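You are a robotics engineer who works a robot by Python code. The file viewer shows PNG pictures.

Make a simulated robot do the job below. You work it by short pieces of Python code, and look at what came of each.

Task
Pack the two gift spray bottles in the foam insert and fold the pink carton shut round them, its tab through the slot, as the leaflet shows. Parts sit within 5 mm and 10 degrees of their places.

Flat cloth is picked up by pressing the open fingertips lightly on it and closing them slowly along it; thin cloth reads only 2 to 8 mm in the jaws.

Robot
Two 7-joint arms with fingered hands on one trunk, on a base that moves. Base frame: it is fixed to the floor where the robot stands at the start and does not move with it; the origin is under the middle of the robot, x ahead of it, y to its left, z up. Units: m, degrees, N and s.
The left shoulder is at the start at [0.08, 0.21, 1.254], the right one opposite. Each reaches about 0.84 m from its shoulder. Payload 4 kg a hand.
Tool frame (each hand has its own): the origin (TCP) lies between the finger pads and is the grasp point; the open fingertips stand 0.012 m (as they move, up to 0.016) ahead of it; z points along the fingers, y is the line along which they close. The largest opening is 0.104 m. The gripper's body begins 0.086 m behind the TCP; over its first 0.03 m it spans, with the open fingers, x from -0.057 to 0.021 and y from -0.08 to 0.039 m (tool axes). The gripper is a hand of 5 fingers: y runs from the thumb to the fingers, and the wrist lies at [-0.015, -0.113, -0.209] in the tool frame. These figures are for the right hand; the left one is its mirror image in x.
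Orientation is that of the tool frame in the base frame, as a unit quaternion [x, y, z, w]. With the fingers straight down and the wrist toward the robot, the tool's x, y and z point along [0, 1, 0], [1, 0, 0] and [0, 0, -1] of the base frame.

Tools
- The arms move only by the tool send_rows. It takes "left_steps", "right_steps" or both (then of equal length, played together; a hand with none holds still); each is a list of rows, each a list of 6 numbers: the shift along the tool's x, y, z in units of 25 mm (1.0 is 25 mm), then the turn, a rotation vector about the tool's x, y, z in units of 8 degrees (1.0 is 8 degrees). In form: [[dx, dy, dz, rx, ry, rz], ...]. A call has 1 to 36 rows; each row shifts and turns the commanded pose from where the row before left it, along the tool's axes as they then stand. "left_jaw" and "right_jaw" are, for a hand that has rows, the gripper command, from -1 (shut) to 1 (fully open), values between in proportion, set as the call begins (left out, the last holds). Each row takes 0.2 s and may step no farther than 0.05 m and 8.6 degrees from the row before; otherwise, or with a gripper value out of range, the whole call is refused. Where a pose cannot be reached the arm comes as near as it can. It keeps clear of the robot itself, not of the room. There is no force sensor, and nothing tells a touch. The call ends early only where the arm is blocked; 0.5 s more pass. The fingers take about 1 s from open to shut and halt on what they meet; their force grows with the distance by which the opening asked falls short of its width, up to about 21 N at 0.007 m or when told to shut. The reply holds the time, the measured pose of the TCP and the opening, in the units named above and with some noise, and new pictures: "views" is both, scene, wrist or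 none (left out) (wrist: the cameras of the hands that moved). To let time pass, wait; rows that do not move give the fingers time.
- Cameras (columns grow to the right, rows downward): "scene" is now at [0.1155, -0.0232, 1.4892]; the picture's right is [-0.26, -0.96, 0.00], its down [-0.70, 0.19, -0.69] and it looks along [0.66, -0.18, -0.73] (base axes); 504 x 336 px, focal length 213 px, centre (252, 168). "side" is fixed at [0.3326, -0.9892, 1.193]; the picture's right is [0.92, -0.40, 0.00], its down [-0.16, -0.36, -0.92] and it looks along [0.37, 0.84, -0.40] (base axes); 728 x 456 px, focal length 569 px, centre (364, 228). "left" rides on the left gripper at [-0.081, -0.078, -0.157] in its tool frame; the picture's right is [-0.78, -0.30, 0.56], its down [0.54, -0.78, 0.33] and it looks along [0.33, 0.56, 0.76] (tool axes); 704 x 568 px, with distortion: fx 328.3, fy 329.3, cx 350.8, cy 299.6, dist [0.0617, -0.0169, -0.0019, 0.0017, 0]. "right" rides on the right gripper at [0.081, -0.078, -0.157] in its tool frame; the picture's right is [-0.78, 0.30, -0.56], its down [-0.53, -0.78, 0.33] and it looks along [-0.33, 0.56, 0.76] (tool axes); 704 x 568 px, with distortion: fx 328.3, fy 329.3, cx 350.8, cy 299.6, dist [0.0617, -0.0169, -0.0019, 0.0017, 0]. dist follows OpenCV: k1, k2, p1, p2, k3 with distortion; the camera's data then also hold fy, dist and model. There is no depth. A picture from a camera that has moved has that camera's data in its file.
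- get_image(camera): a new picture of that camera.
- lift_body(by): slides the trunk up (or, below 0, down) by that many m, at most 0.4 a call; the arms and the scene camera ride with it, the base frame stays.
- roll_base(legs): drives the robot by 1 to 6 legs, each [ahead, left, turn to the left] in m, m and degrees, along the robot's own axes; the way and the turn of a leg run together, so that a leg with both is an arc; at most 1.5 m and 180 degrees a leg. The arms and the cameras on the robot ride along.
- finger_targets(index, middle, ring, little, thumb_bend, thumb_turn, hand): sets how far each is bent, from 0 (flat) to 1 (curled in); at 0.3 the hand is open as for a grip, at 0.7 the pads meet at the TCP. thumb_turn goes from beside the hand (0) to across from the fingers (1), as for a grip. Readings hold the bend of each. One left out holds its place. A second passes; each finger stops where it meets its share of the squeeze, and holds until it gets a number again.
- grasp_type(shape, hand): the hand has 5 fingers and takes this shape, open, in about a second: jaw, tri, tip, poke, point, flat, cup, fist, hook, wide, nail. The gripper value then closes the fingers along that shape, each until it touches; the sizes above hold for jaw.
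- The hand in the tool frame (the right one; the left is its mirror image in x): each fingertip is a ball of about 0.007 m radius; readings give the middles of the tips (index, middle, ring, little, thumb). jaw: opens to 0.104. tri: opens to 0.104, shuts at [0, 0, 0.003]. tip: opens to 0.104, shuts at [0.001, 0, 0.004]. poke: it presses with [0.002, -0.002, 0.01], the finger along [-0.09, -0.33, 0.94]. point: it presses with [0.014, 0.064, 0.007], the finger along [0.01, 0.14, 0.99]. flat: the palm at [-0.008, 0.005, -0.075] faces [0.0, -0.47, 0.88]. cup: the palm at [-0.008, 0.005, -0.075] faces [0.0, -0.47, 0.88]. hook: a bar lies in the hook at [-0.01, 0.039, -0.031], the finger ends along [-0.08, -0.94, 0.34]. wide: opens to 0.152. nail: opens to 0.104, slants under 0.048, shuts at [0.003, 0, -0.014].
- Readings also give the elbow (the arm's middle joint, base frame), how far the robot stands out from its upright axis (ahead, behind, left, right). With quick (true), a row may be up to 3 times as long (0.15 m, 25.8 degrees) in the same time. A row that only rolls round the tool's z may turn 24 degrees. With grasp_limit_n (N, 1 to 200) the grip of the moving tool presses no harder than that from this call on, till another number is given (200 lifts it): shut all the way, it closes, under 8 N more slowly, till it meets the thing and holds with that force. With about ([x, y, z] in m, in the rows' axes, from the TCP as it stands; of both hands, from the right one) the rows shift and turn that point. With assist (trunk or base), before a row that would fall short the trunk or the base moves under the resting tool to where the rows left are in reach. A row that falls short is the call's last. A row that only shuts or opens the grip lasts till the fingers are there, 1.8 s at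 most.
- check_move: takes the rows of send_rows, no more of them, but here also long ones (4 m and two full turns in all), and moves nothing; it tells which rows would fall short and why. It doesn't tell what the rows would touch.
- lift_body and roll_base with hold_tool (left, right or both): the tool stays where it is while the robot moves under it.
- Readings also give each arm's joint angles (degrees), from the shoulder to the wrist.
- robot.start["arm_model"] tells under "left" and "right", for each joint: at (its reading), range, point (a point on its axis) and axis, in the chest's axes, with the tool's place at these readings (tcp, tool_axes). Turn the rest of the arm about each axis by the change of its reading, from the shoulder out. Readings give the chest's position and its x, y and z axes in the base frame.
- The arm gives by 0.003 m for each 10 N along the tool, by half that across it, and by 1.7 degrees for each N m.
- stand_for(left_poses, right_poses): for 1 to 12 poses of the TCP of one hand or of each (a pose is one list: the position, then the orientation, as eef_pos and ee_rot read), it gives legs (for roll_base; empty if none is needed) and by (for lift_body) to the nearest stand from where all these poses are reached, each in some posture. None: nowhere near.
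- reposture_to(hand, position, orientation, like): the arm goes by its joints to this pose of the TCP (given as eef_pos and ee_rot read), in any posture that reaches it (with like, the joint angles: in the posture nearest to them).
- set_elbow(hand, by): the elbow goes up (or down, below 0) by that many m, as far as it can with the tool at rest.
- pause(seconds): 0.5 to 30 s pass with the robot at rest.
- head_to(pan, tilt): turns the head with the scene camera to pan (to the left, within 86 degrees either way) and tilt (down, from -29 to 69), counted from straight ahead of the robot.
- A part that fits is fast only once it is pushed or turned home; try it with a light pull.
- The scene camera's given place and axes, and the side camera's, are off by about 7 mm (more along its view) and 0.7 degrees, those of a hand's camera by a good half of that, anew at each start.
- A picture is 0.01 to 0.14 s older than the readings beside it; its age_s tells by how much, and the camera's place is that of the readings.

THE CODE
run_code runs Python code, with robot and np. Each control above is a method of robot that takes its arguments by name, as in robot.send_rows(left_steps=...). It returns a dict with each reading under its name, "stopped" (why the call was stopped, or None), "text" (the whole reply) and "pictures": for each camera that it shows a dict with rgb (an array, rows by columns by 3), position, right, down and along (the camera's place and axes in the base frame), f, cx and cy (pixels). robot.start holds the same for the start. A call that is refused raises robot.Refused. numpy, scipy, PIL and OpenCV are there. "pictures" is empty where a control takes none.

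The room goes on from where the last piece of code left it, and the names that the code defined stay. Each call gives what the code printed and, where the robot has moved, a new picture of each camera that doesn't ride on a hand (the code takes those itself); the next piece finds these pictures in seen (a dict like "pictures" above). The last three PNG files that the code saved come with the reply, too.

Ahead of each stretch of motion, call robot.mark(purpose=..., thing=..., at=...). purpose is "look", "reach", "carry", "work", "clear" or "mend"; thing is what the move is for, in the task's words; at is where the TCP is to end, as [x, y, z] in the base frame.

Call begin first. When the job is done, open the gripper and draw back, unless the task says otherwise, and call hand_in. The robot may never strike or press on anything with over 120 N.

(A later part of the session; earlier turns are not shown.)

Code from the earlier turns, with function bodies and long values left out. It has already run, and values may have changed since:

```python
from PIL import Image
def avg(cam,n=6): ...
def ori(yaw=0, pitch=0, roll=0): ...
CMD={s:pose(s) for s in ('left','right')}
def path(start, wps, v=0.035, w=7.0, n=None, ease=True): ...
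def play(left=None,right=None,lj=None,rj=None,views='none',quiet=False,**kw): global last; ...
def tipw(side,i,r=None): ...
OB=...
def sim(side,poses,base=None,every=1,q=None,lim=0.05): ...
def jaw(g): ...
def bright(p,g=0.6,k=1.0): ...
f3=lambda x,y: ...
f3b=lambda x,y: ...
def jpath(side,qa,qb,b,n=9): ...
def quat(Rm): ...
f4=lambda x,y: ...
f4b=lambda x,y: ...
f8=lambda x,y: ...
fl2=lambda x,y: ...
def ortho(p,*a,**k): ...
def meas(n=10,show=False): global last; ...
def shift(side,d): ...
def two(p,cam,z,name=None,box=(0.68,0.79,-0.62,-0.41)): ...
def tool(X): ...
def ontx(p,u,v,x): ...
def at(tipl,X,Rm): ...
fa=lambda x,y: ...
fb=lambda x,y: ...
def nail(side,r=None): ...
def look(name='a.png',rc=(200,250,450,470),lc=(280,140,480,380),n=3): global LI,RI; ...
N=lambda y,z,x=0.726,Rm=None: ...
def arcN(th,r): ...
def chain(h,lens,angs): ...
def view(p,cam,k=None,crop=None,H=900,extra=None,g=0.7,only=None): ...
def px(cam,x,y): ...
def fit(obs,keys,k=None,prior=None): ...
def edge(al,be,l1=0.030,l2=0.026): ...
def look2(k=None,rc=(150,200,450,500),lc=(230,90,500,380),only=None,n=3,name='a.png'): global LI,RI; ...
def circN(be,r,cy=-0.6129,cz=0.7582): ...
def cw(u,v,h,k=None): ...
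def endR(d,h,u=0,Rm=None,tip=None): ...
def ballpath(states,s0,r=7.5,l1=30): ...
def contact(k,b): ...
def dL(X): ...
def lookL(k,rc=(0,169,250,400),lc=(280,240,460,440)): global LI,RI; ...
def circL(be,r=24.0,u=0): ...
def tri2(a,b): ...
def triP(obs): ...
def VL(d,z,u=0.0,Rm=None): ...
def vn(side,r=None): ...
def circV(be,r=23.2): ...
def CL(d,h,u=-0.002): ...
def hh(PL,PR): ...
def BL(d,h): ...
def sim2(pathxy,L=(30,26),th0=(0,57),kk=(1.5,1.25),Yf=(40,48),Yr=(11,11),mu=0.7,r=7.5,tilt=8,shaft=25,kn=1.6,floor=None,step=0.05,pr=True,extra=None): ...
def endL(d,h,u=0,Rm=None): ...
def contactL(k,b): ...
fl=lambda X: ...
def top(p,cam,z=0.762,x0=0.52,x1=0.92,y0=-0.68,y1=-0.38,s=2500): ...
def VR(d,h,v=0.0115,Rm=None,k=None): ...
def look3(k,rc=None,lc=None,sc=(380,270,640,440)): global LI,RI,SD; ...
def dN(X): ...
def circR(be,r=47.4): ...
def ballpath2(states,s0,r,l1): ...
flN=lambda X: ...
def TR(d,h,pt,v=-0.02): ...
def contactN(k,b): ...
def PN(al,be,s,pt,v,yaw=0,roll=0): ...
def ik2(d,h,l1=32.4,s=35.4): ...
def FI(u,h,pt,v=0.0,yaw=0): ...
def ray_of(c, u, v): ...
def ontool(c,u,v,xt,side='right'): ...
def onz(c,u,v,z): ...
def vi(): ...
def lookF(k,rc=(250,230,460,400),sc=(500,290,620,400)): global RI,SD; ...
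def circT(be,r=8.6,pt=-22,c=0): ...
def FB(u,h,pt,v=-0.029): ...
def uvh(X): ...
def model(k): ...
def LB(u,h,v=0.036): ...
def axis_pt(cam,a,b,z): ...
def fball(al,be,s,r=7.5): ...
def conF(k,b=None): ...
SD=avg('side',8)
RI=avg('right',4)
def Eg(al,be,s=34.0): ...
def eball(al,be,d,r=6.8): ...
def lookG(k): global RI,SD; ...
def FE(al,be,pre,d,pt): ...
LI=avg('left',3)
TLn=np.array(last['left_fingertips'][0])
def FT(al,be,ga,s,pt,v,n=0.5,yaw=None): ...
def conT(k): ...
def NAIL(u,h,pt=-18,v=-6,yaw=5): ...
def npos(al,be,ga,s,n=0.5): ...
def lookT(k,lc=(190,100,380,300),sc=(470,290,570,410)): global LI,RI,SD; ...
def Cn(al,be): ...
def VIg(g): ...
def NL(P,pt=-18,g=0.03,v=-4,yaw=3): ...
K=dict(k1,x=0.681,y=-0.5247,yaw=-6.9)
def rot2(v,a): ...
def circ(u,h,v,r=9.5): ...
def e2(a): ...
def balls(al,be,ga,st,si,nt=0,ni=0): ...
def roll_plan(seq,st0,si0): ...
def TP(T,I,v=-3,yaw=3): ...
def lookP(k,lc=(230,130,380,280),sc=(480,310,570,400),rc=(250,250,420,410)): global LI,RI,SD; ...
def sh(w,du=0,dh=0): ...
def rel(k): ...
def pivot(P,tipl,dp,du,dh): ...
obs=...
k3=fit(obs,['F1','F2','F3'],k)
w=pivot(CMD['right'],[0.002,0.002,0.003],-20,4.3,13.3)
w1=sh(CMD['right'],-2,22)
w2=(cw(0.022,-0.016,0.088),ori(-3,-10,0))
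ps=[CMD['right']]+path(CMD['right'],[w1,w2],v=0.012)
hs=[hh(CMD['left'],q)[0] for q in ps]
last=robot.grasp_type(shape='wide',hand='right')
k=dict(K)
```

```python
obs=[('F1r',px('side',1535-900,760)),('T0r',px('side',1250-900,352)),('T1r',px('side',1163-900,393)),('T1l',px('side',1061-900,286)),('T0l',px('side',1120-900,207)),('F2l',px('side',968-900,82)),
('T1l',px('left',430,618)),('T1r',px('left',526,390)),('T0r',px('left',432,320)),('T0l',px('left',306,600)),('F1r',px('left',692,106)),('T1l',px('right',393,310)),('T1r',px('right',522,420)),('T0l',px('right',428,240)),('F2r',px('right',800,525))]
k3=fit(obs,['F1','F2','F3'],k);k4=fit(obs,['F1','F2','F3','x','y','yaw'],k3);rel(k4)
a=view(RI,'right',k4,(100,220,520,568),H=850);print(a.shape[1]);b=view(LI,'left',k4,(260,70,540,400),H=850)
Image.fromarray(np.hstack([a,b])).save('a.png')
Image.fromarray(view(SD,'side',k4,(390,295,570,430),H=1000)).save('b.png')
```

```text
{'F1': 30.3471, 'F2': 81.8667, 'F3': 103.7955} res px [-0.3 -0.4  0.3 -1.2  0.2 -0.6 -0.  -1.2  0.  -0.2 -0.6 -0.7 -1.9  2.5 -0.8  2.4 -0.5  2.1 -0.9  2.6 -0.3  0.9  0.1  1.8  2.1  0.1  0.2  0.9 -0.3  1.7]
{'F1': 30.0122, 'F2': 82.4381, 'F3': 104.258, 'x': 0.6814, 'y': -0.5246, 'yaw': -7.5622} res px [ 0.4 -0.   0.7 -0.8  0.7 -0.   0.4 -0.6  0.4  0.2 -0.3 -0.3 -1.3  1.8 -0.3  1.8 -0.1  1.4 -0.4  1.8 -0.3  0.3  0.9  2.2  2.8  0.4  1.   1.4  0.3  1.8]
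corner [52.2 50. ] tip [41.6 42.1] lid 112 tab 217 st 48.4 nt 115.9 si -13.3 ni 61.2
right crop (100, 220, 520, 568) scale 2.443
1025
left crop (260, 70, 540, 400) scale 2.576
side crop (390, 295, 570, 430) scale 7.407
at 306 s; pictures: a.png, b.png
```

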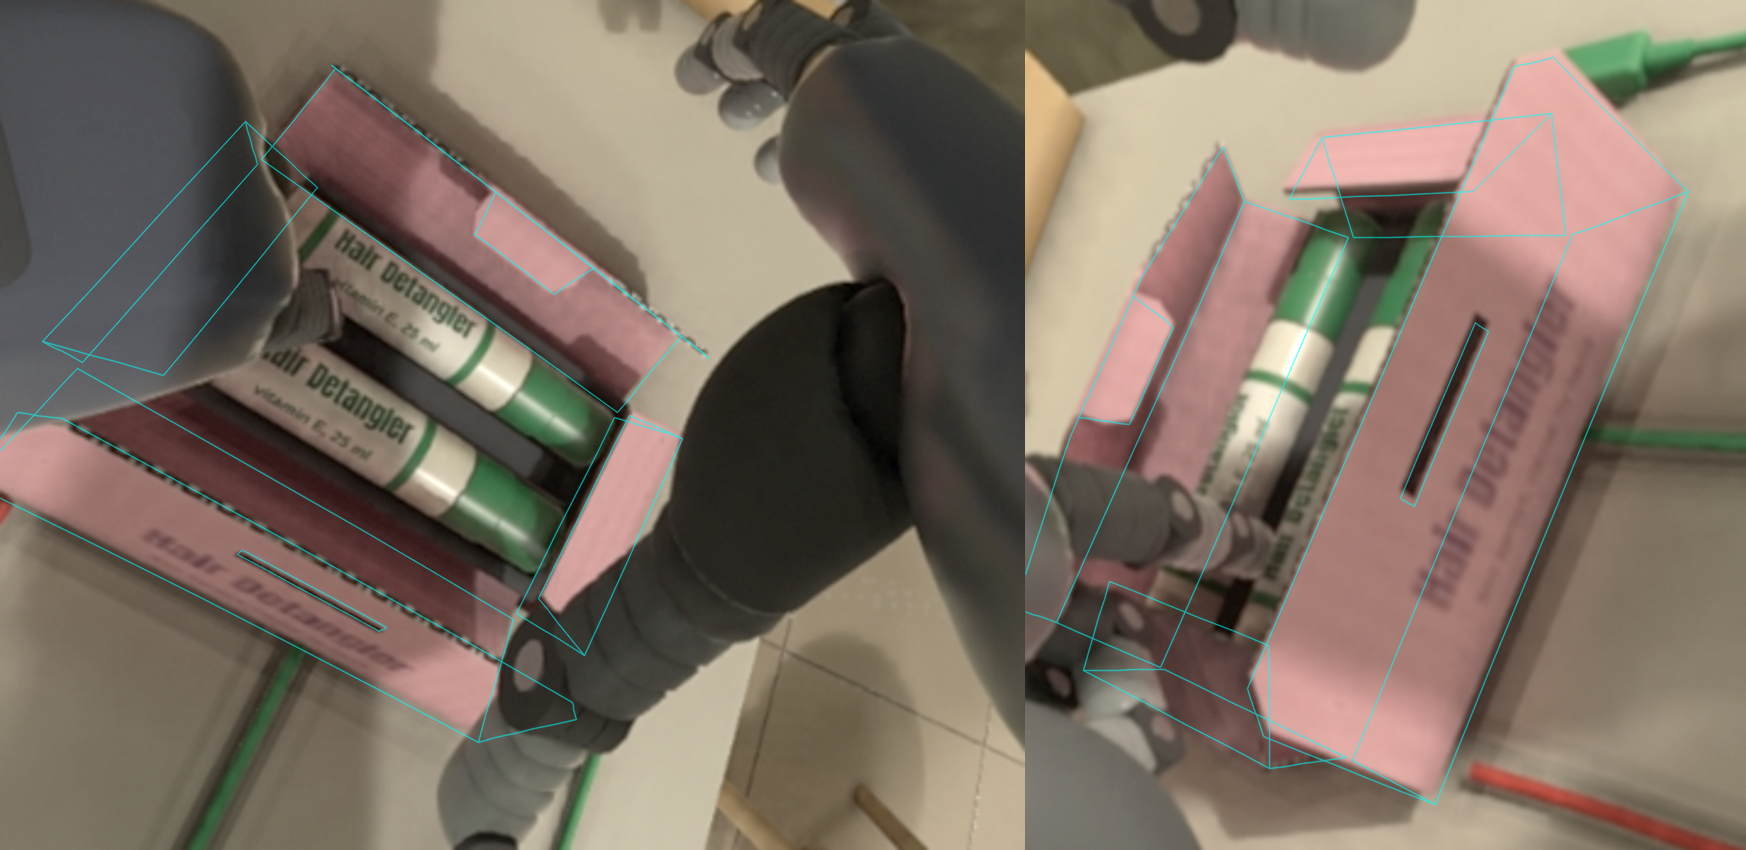

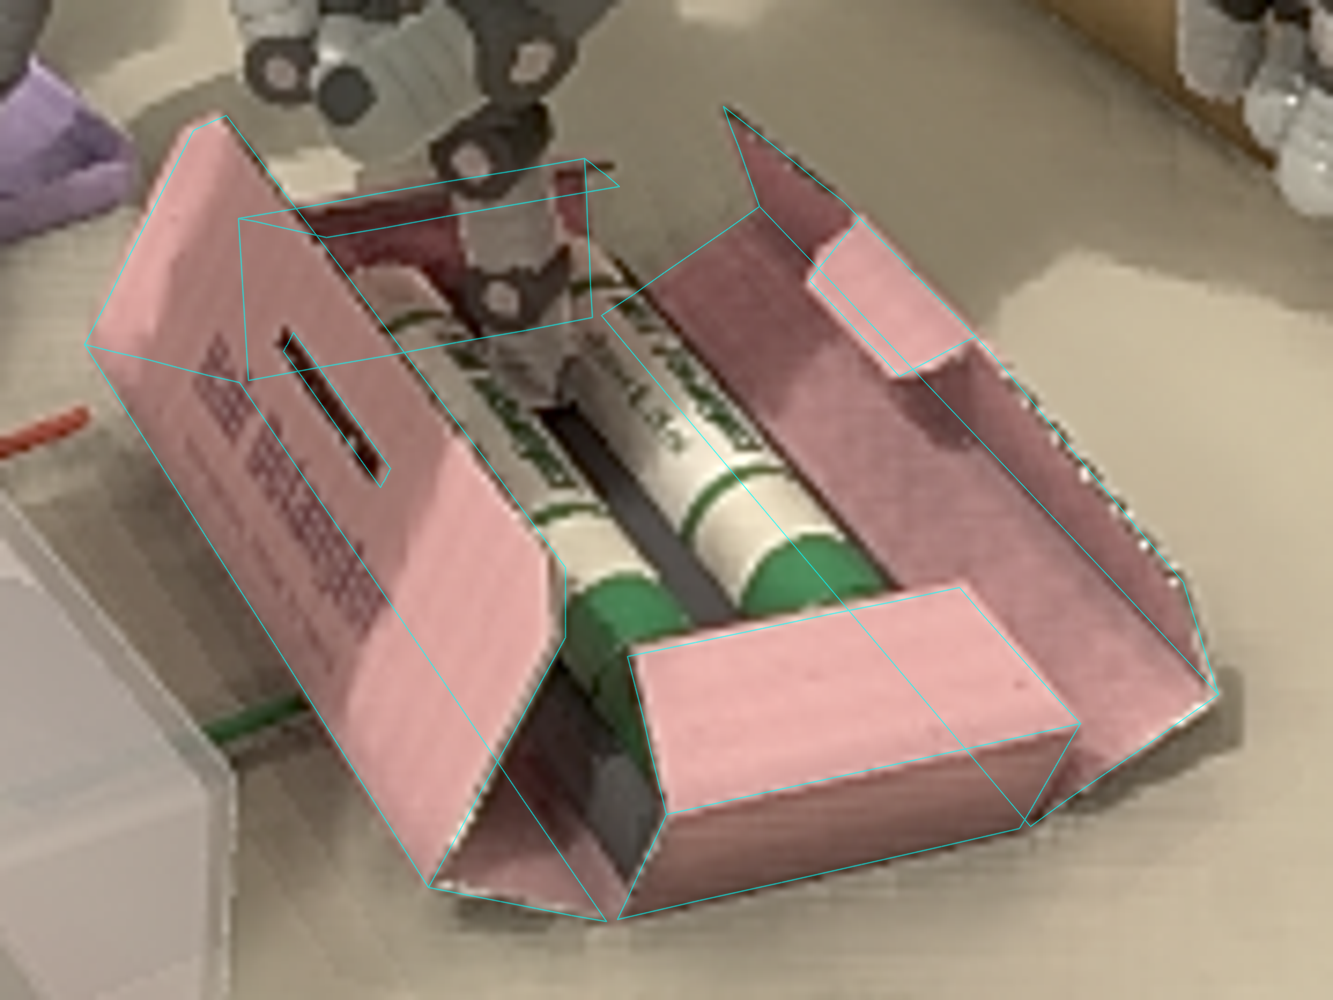

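```python
K.update(k4);K['N2']=89
def zt(y): return float(np.interp(abs(y),[7,20,30,40,48,59,70,81,85],[4,7.5,8.5,8.3,6.5,2.7,-4.2,-13.1,-17]))
def SQ(an,af,v=-30,dn=2.0,df=2.0,k=None,op=0,du=0):
    k=k or K
    T=np.array([-35.3-32.4*np.cos(np.radians(an))-8.2-op+du,32.4*np.sin(np.radians(an))+dn]);I=np.array([35.3+35*np.cos(np.radians(af))+7+op+du,35*np.sin(np.radians(af))+df])
    d=I-T;D=np.linalg.norm(d);p=np.degrees(np.arctan2(d[1],d[0]));m=(T+I)/2
    return at([0,-0.0005,zt(D/2)*1e-3],cw(m[0]*1e-3,v*1e-3,m[1]*1e-3,k),ori(k['yaw'],p,0)),D-15.2,p
ST=[(25,30),(40,38),(55,44),(70,47),(85,48),(93,50),(93,62),(93,75),(93,86),(93,91)]
RL=CMD['left'][1]
for vv,hhh in [(34,20),(60,72),(75,72),(90,72)]:
    L=at(TLn,cw(0.002,vv*1e-3,hhh*1e-3),RL)
    print(vv,hhh,[hh(L,SQ(a,b)[0])[0] for a,b in ST], hh(L,SQ(25,30,op=8.5)[0])[0])
for a,b in ST: w,g,p=SQ(a,b);print(a,b,w[0].round(4),round(g,1),round(p,1))
sim('right',[SQ(25,30,op=8.5)[0]]+[SQ(a,b)[0] for a,b in ST],None,2)
print(OB)
```

```text
34 20 [np.float64(0.0096), np.float64(0.0108), np.float64(0.0139), np.float64(0.0145), np.float64(0.0157), np.float64(0.016), np.float64(0.0153), np.float64(0.0131), np.float64(0.0077), np.float64(0.006)] 0.0119
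60 72 [np.float64(0.031), np.float64(0.0282), np.float64(0.026), np.float64(0.0241), np.float64(0.0227), np.float64(0.0226), np.float64(0.0264), np.float64(0.0308), np.float64(0.0285), np.float64(0.0271)] 0.0316
75 72 [np.float64(0.0432), np.float64(0.0408), np.float64(0.0389), np.float64(0.0373), np.float64(0.0361), np.float64(0.0361), np.float64(0.0393), np.float64(0.0405), np.float64(0.0368), np.float64(0.0355)] 0.0435
90 72 [np.float64(0.0543), np.float64(0.0538), np.float64(0.0524), np.float64(0.051), np.float64(0.05), np.float64(0.05), np.float64(0.0527), np.float64(0.0501), np.float64(0.0467), np.float64(0.0455)] 0.0529
25 30 [ 0.678  -0.5544  0.7718] 130.3 1.5
40 38 [ 0.6788 -0.5545  0.7802] 123.0 0.3
55 44 [ 0.6806 -0.5548  0.7871] 114.4 -1.0
70 47 [ 0.6838 -0.5552  0.7924] 105.6 -2.3
85 48 [ 0.6878 -0.5557  0.7954] 97.0 -3.2
93 50 [ 0.6896 -0.556   0.7968] 91.5 -3.0
93 62 [ 0.6865 -0.5555  0.7999] 85.3 -0.8
93 75 [ 0.6826 -0.555   0.8025] 78.0 0.9
93 86 [ 0.6792 -0.5546  0.8038] 71.4 1.7
93 91 [ 0.6777 -0.5544  0.8042] 68.3 1.8
0 [ 0.6782 -0.5544  0.7649] [ 48.  -4. -45.  98.  -8. -58.   8.] elb [ 0.26 -0.55  0.92] 0.0 0.0 {'table': 0.022}
2 [ 0.6788 -0.5545  0.7802] [ 47.  -2. -46. 100.  -7. -63.   9.] elb [ 0.27 -0.56  0.92] 0.0 0.0 {'table': 0.036}
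4 [ 0.6838 -0.5552  0.7924] [ 46.   4. -47. 100.  -4. -69.  12.] elb [ 0.29 -0.58  0.92] 0.0 0.0 {'table': 0.047}
6 [ 0.6896 -0.556   0.7968] [ 45.   7. -47.  99.  -3. -71.  14.] elb [ 0.3  -0.59  0.92] 0.0 0.0 {}
8 [ 0.6826 -0.555   0.8025] [ 46.   1. -46. 103.  -6. -66.  11.] elb [ 0.28 -0.57  0.92] 0.0 0.0 {}
10 [ 0.6777 -0.5544  0.8042] [ 47.  -2. -46. 105.  -7. -65.   9.] elb [ 0.27 -0.56  0.92] 0.0 0.0 {}
{'wall': (array([1.473, 0.   , 1.5  ]), array([0.527, 2.   , 1.5  ]), array([[1., 0., 0.],
       [0., 1., 0.],
       [0., 0., 1.]])), 'lwall': (array([0.   , 0.725, 1.5  ]), array([2.   , 0.275, 1.5  ]), array([[1., 0., 0.],
       [0., 1., 0.],
       [0., 0., 1.]])), 'table': (array([ 0.6675, -0.115 ,  0.7275]), array([0.2825, 0.575 , 0.0375]), array([[1., 0., 0.],
       [0., 1., 0.],
       [0., 0., 1.]])), 'leaf': (array([0.681, 0.196, 0.896]), array([0.003, 0.21 , 0.152]), array([[ 0.8676,  0.0802,  0.4908],
       [-0.0698,  0.9968, -0.0395],
       [-0.4924,  0.    ,  0.8704]])), 'gusset': (array([0.705, 0.2  , 0.83 ]), array([0.045, 0.125, 0.11 ]), array([[ 0.9369,  0.0767, -0.341 ],
       [-0.0721,  0.9971,  0.0262],
       [ 0.342 ,  0.    ,  0.9397]])), 'pinbase': (array([ 0.825 , -0.1535,  0.779 ]), array([0.065 , 0.0915, 0.029 ]), array([[1., 0., 0.],
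       [0., 1., 0.],
       [0., 0., 1.]])), 'pins': (array([ 0.825, -0.154,  0.803]), array([0.04 , 0.061, 0.053]), array([[1., 0., 0.],
       [0., 1., 0.],
       [0., 0., 1.]])), 'psu': (array([ 0.488 , -0.0645,  0.791 ]), array([0.068 , 0.0605, 0.041 ]), array([[1., 0., 0.],
       [0., 1., 0.],
       [0., 0., 1.]])), 'spools': (array([ 0.57 , -0.335,  0.79 ]), array([0.075, 0.05 , 0.04 ]), array([[1., 0., 0.],
       [0., 1., 0.],
       [0., 0., 1.]])), 'cover': (array([ 0.5005, -0.5375,  0.788 ]), array([0.0605, 0.1025, 0.038 ]), array([[1., 0., 0.],
       [0., 1., 0.],
       [0., 0., 1.]])), 'handle': (array([ 0.501, -0.53 ,  0.805]), array([0.008, 0.035, 0.055]), array([[1., 0., 0.],
       [0., 1., 0.],
       [0., 0., 1.]])), 'fence': (array([ 0.884 , -0.49  ,  0.7725]), array([0.017 , 0.185 , 0.0225]), array([[1., 0., 0.],
       [0., 1., 0.],
       [0., 0., 1.]]))}
at 306 s; pictures: none, as the robot has not moved
```

```python
VV=-35
w,g,p=SQ(25,30,v=VV,op=8.5,du=1.5,dn=2.5)
wu=(w[0]+[0.002,0,0.05],w[1])
ps=path(CMD['right'],[wu,w],v=0.018);hs=[hh(CMD['left'],q)[0] for q in ps];print(hs)
for q in ps: print(uvh(q[0]+q[1]@[0.0007,-0.0821,-0.0134]),uvh(q[0]+q[1]@[-0.0287,0.074,-0.0106]))
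assert min(hs)>0.008
robot.mark(purpose='reach',thing='side walls of the pink carton',at=[float(x) for x in w[0]])
play(right=ps)
def lookS(k,rc=(90,180,560,568),lc=(200,40,560,400),sc=(385,290,600,440)):
    global SD,RI,LI
    ex=np.array([tipw('right',i) for i in range(5)]);SD=avg('side',6);LI=avg('left',3);RI=avg('right',3)
    print('tips',[uvh(x) for x in ex],'gap',last['right_finger_gap'])
    a=view(RI,'right',k,rc,H=880,extra=ex);print('left at',a.shape[1]);b=view(LI,'left',k,lc,H=880,extra=ex)
    Image.fromarray(np.hstack([a,b])).save('a.png');Image.fromarray(view(SD,'side',k,sc,H=1000,extra=ex)).save('b.png')
lookS(K)
```

```text
[np.float64(0.0402), np.float64(0.033), np.float64(0.0198), np.float64(0.0131), np.float64(0.0109), np.float64(0.0126), np.float64(0.0145)]
[-62.4 -25.1 106.6] [ 93.4 -44.6  82.6]
[-72.4 -32.2  87.8] [ 84.1 -56.4  75.6]
[-78.1 -34.2  67.8] [ 78.1 -63.2  67.3]
[-79.2 -34.2  52.2] [ 76.9 -63.6  52.6]
[-79.9 -34.3  35.8] [ 76.2 -63.7  36.2]
[-80.2 -34.3  22.6] [ 75.9 -63.7  23. ]
[-80.2 -34.3  16.2] [ 75.9 -63.7  16.6]
t 307.5 stopped None
right [ 0.6794 -0.5585  0.7639] err [ 0.4  1.1 -1.2] [ 0.1 -0.2  0.3] gap 0.1524 q [58.0, -5.3, -52.6, 98.9, -6.8, -57.3, 4.2]
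tips [array([ 84.1, -27.1,  20. ]), array([ 85.2, -44.8,  17.9]), array([ 86.4, -60.5,  22.3]), array([ 80.7, -79.3,  43.1]), array([-81.2, -34.7,  16.9])] gap 0.1524
right crop (90, 180, 560, 568) scale 2.268
left at 1065
left crop (200, 40, 560, 400) scale 2.444
side crop (385, 290, 600, 440) scale 6.667
at 308 s; pictures: scene, side, a.png, b.png
```

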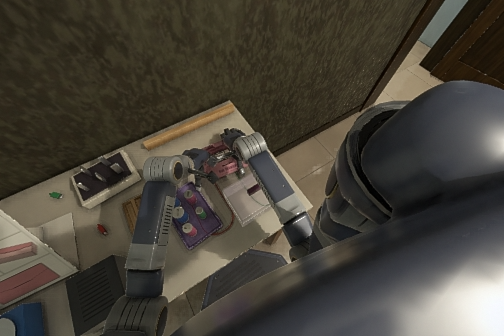

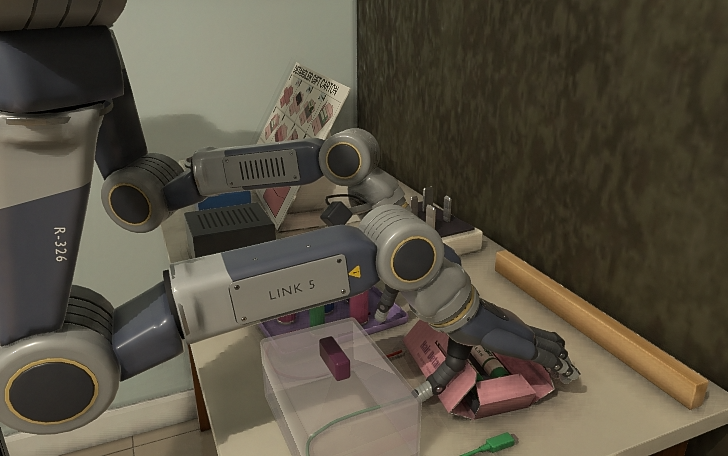

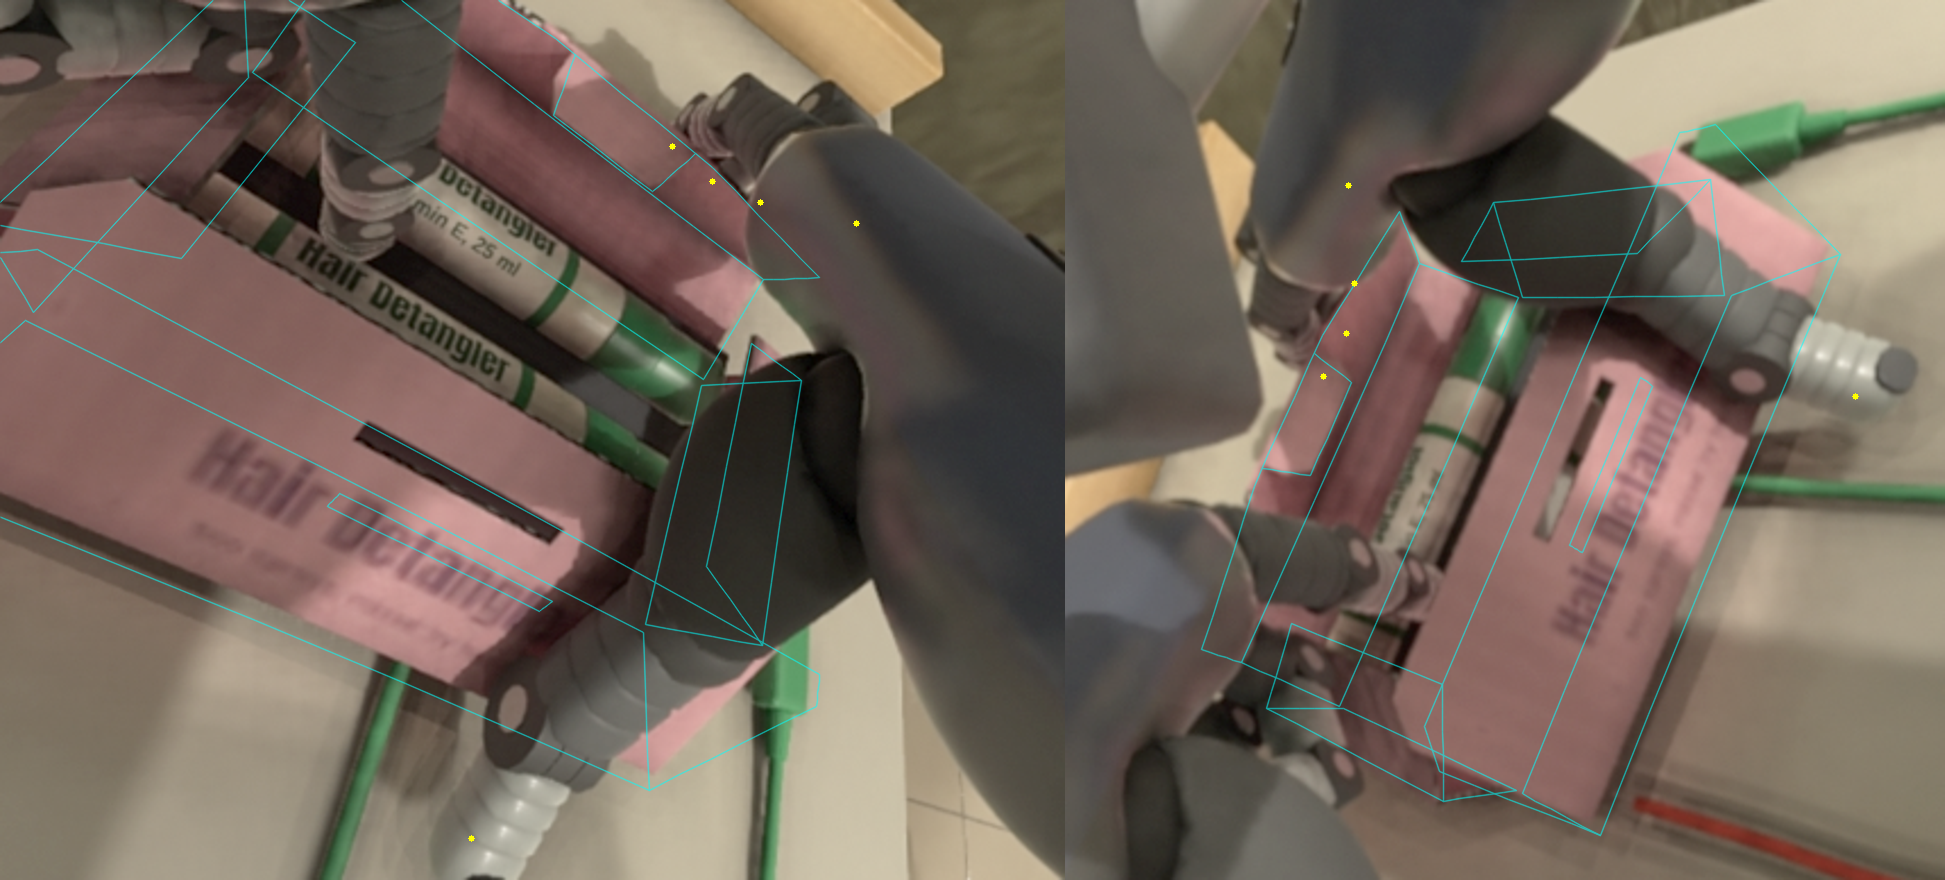

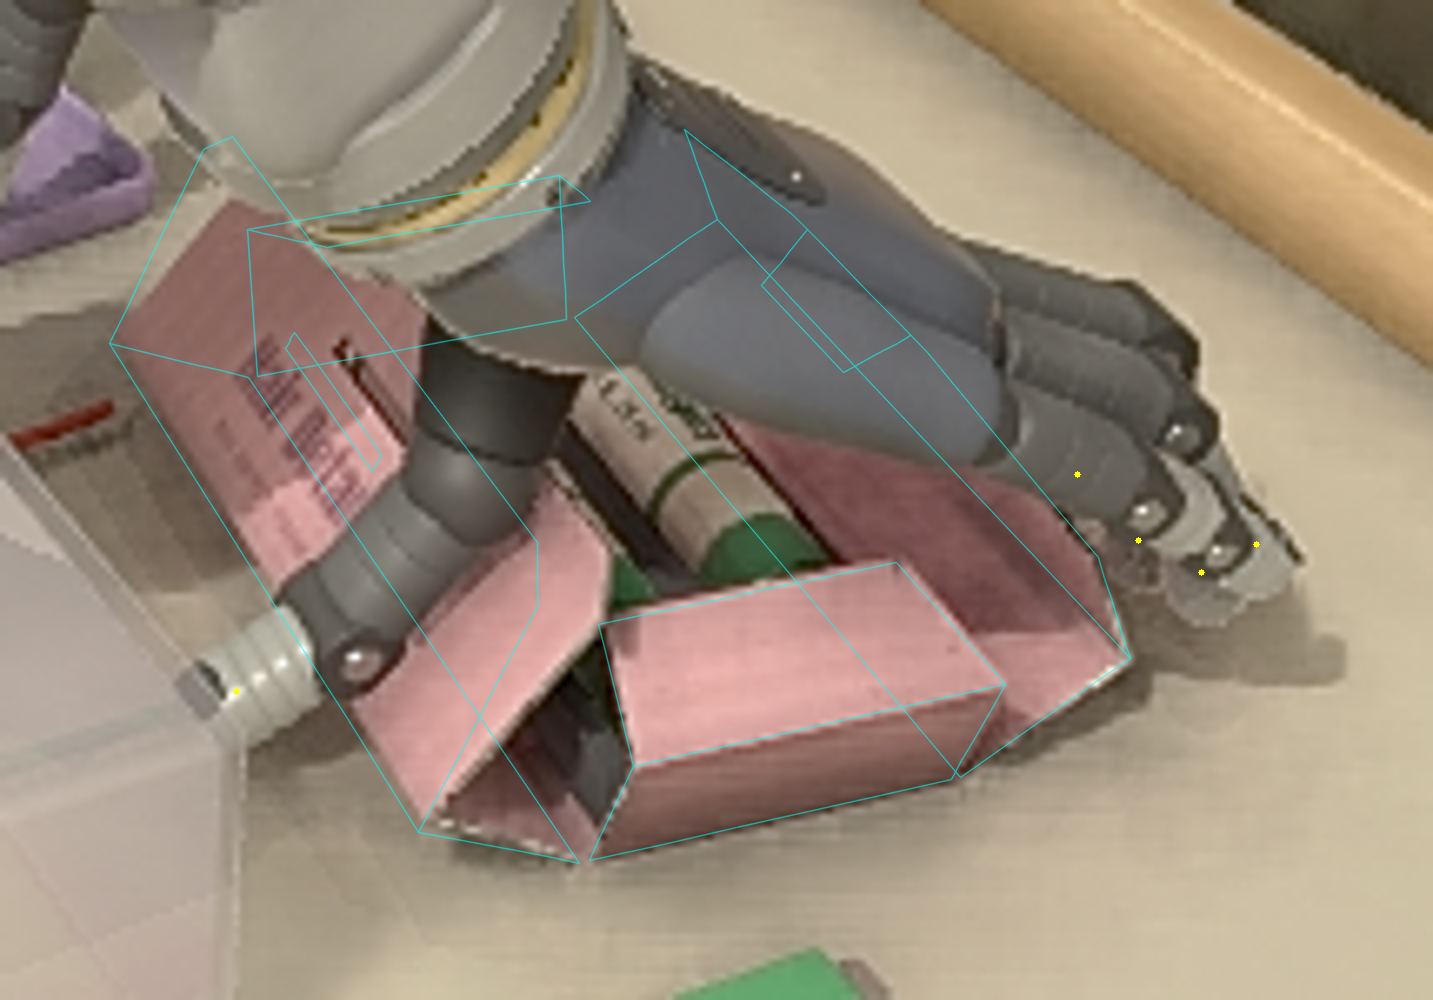

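```python
def jw(g): return float(np.clip(g/0.152*2-1,-1,1))
def sig(y): return float(np.interp(y,[35,42,60,82],[0,6,22,45]))
def SQ(an,af,v=None,a=4.0,df=2.0,k=None,du=0):
    k=k or K;v=VV if v is None else v
    Cn_=np.array([-35.3-32.4*np.cos(np.radians(an)),32.4*np.sin(np.radians(an))]);I=np.array([35.3+35*np.cos(np.radians(af))+7+du,35*np.sin(np.radians(af))+df]);D=130
    for _ in range(8):
        s=np.radians(sig(D/2));T=Cn_-8.7*np.array([np.cos(s),-np.sin(s)])-a*np.array([np.sin(s),np.cos(s)])+[du,0];d=I-T;D=np.linalg.norm(d)
    p=np.degrees(np.arctan2(d[1],d[0]));m=(T+I)/2
    return at([0,-0.0005,zt(D/2)*1e-3],cw(m[0]*1e-3,v*1e-3,m[1]*1e-3,k),ori(k['yaw'],p,0)),D-15.2,p
for a,b in [(28,30),(34,34)]+ST[1:]: w,g,p=SQ(a,b);print(a,b,uvh(w[0]),round(g,1),round(p,1))
print(uvh(CMD['right'][0]))
robot.mark(purpose='work',thing='side walls and lids of the pink carton',at=[float(x) for x in SQ(93,91)[0][0]])
w0=SQ(28,30)[0];w1=SQ(36,35)[0]
ps=path(CMD['right'],[w0],n=3)+[w0]+path(w0,[w1],n=3)+[w1]
play(right=ps,rj=jw(0.124),grasp_limit_n=6)
k=dict(K);k.update(N1=36,N2=100,F1=35);lookS(k)
```

```text
28 30 [  0.3 -35.   11.7] 130.7 1.0
34 34 [  0.4 -35.   15.2] 127.7 0.8
40 38 [  0.7 -35.   18.8] 124.3 0.6
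55 44 [  2.5 -35.   25.3] 115.7 -0.3
70 47 [  5.6 -35.   30.3] 107.0 -1.2
85 48 [  9.6 -35.   33.1] 98.2 -1.7
93 50 [ 11.4 -35.   34.3] 92.7 -1.2
93 62 [  8.2 -35.   37.2] 86.6 1.3
93 75 [  4.3 -35.   39.6] 79.2 3.5
93 86 [  0.9 -35.   40.7] 72.6 4.8
93 91 [ -0.7 -35.   40.9] 69.5 5.2
[  2.1 -35.    4.5]
t 309.6 stopped None
right [ 0.6765 -0.5595  0.7759] err [-0.9 -0.1 -1. ] [ 0.3 -0.4  0.2] gap 0.1241 q [57.7, -4.7, -52.7, 101.0, -6.3, -59.9, 4.5]
tips [array([ 68.7, -29.3,  18.7]), array([ 67.1, -46.1,  18.3]), array([ 69. , -62. ,  21.4]), array([ 60.3, -78.3,  38.1]), array([-66.9, -34.7,  18.1])] gap 0.1241
right crop (90, 180, 560, 568) scale 2.268
left at 1065
left crop (200, 40, 560, 400) scale 2.444
side crop (385, 290, 600, 440) scale 6.667
at 310 s; pictures: scene, side, a.png, b.png
```

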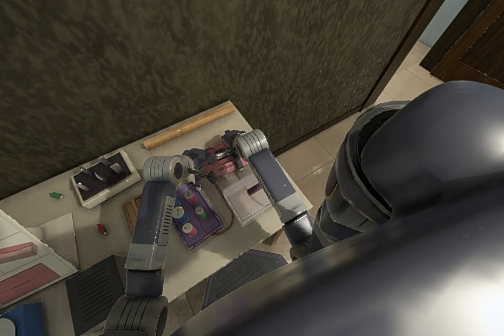

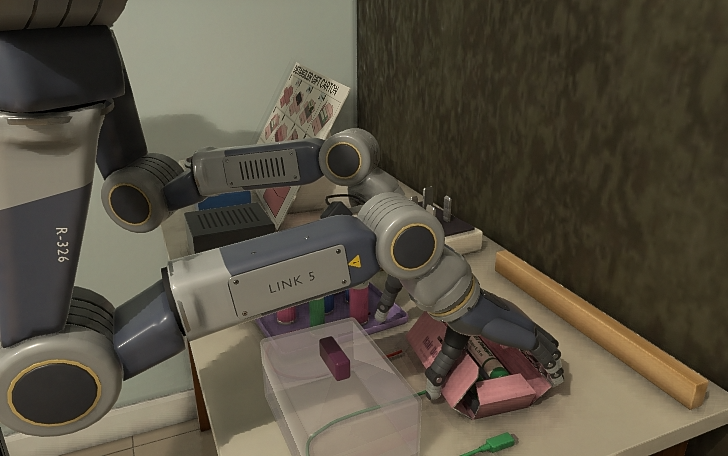

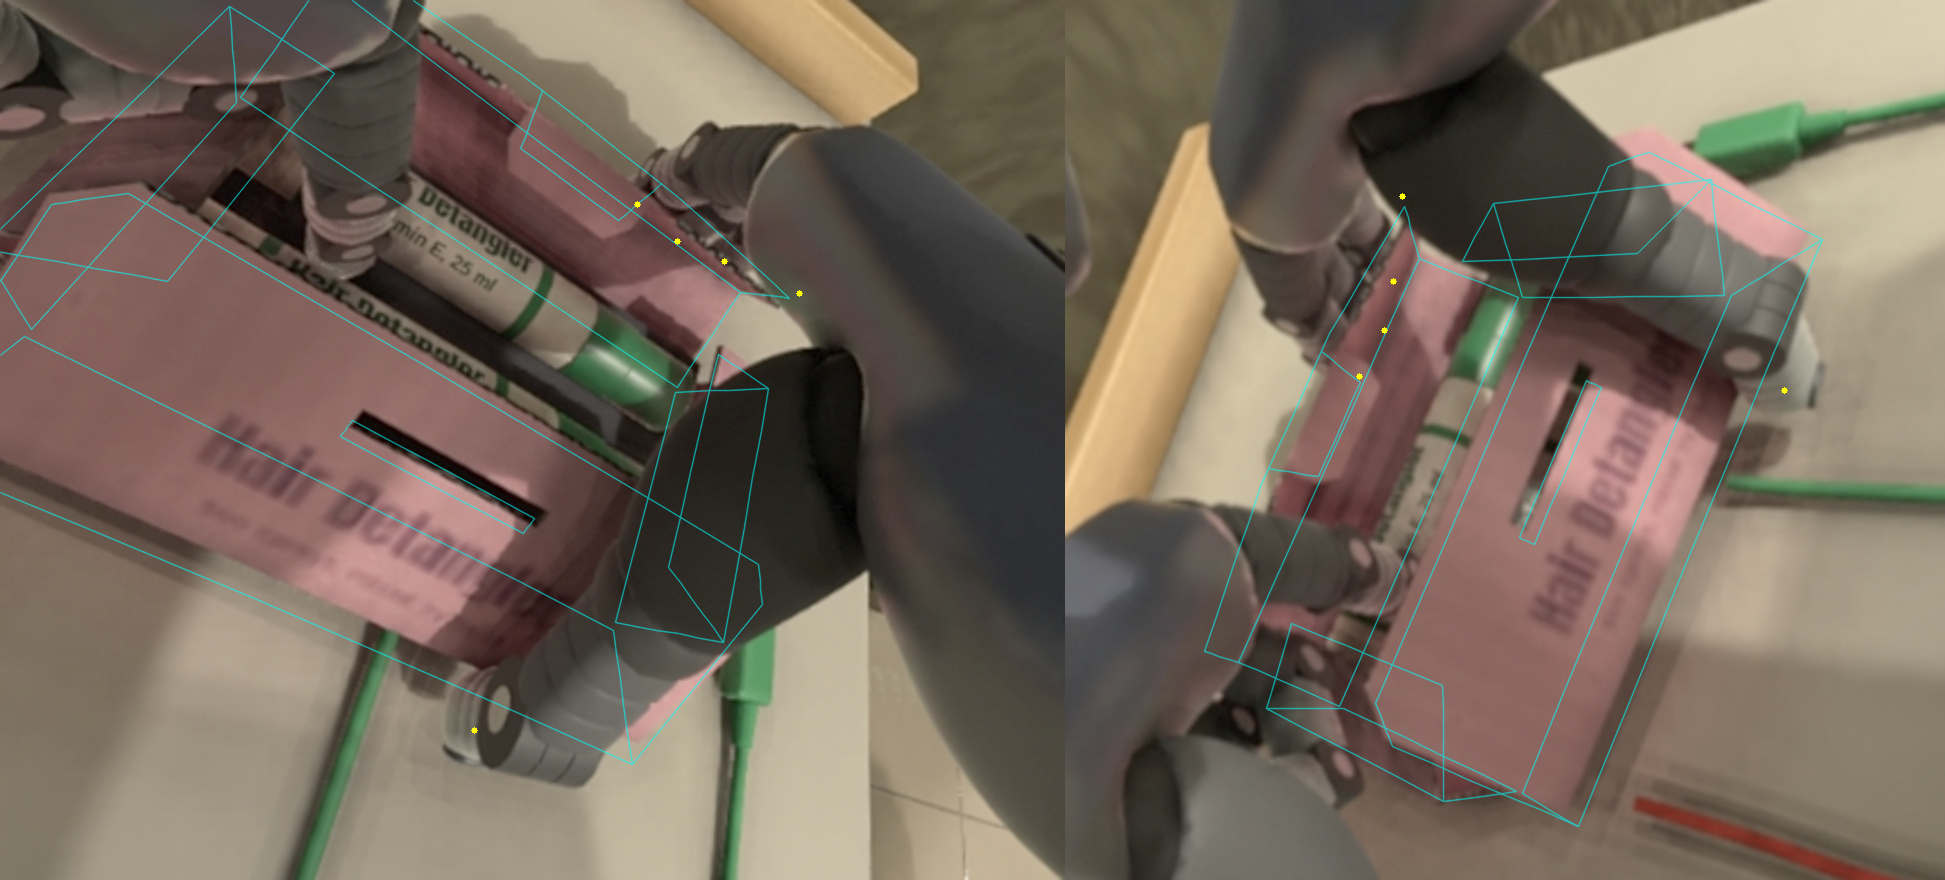

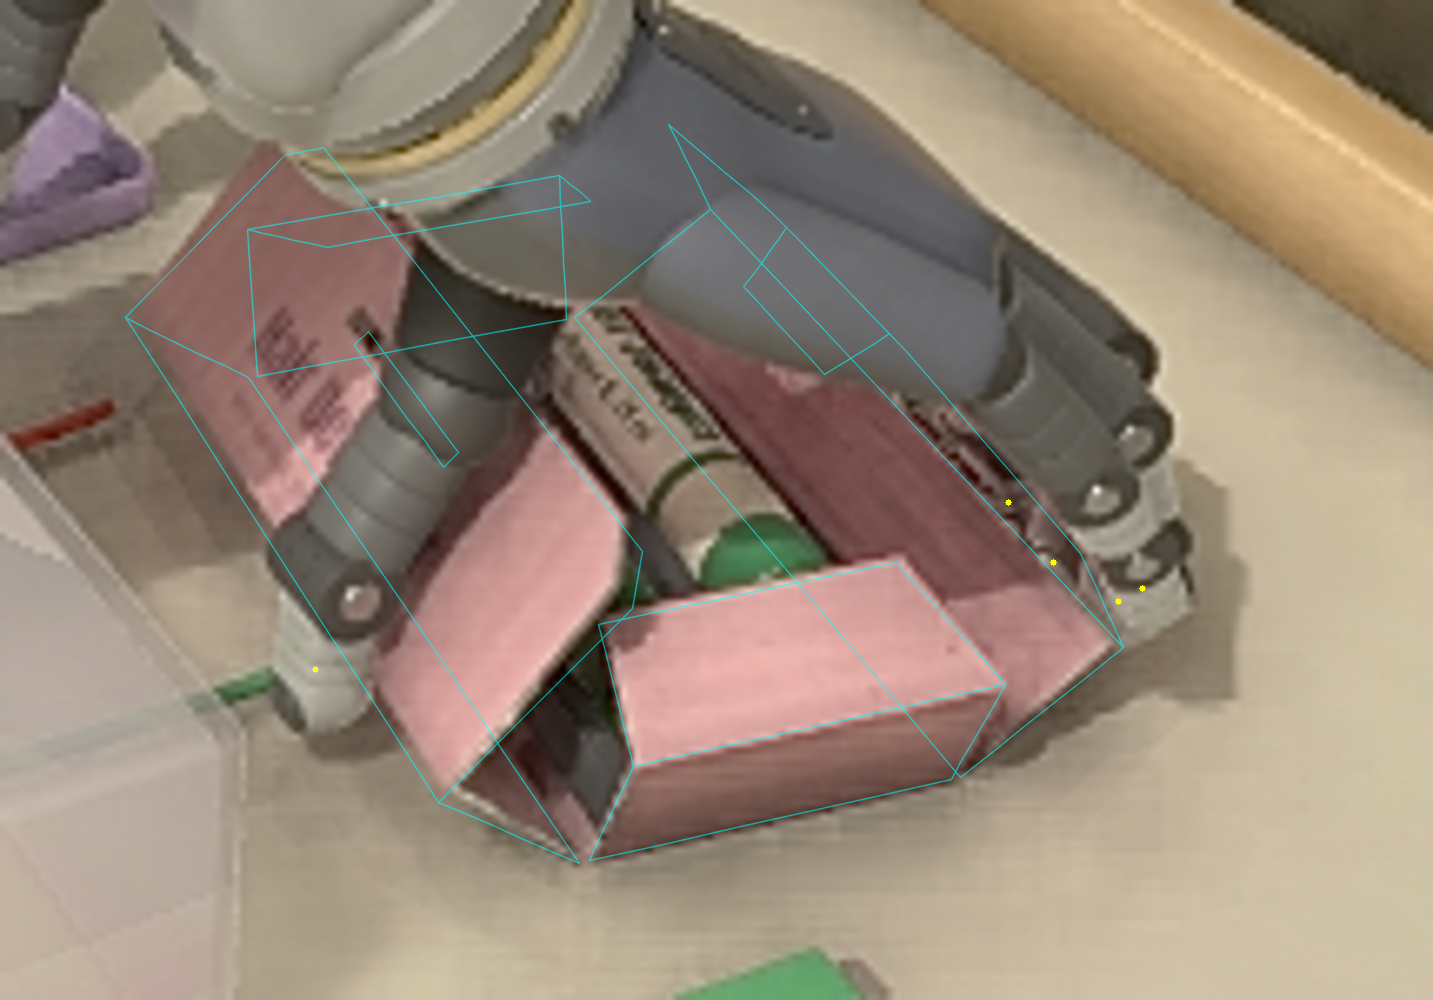

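```python
def sig(y): return float(np.interp(y,[35,42,60,68,82],[-10,-8,0,6,45]))
def zt(y): return float(np.interp(abs(y),[7,20,30,40,48,59,68,81,85],[4,7.5,8.5,8.3,6.5,2.7,-2.5,-13.1,-17]))
for a,b in [(41,37)]+ST[2:]: w,g,p=SQ(a,b,a=3,df=-1);print(a,b,uvh(w[0]),round(g,1),round(p,1))
print(uvh(CMD['right'][0]))
w1,g,p=SQ(56,43,a=3,df=-1)
ps=path(CMD['right'],[w1],n=4)+[w1]
play(right=ps,rj=jw((g-1.5)*1e-3),grasp_limit_n=6)
k=dict(K);k.update(N1=56,N2=91,F1=43);lookS(k)
```

```text
41 37 [  1.2 -35.   16.2] 123.9 0.1
55 44 [  2.9 -35.   22.9] 115.0 -0.4
70 47 [  6.1 -35.   27.8] 106.1 -1.4
85 48 [ 10.1 -35.   30.6] 97.3 -2.0
93 50 [ 12. -35.  32.] 91.8 -1.7
93 62 [  8.8 -35.   35. ] 85.6 0.7
93 75 [  4.9 -35.   37.4] 78.2 2.7
93 86 [  1.5 -35.   38.6] 71.6 3.7
93 91 [ -0.1 -35.   39. ] 68.5 4.0
[  0.6 -35.   16.3]
t 311.3 stopped None
right [ 0.6785 -0.5601  0.7824] err [-1.6 -0.4 -1. ] [ 0.2 -0.5  0.1] gap 0.1158 q [56.9, -1.3, -54.1, 101.1, -5.3, -63.8, 7.3]
tips [array([ 63.5, -29.3,  21.5]), array([ 62.5, -46. ,  19.4]), array([ 64.4, -63.8,  23.2]), array([ 57.7, -78.5,  40.7]), array([-58.5, -35.6,  23. ])] gap 0.1158
right crop (90, 180, 560, 568) scale 2.268
left at 1065
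left crop (200, 40, 560, 400) scale 2.444
side crop (385, 290, 600, 440) scale 6.667
at 311 s; pictures: scene, side, a.png, b.png
```

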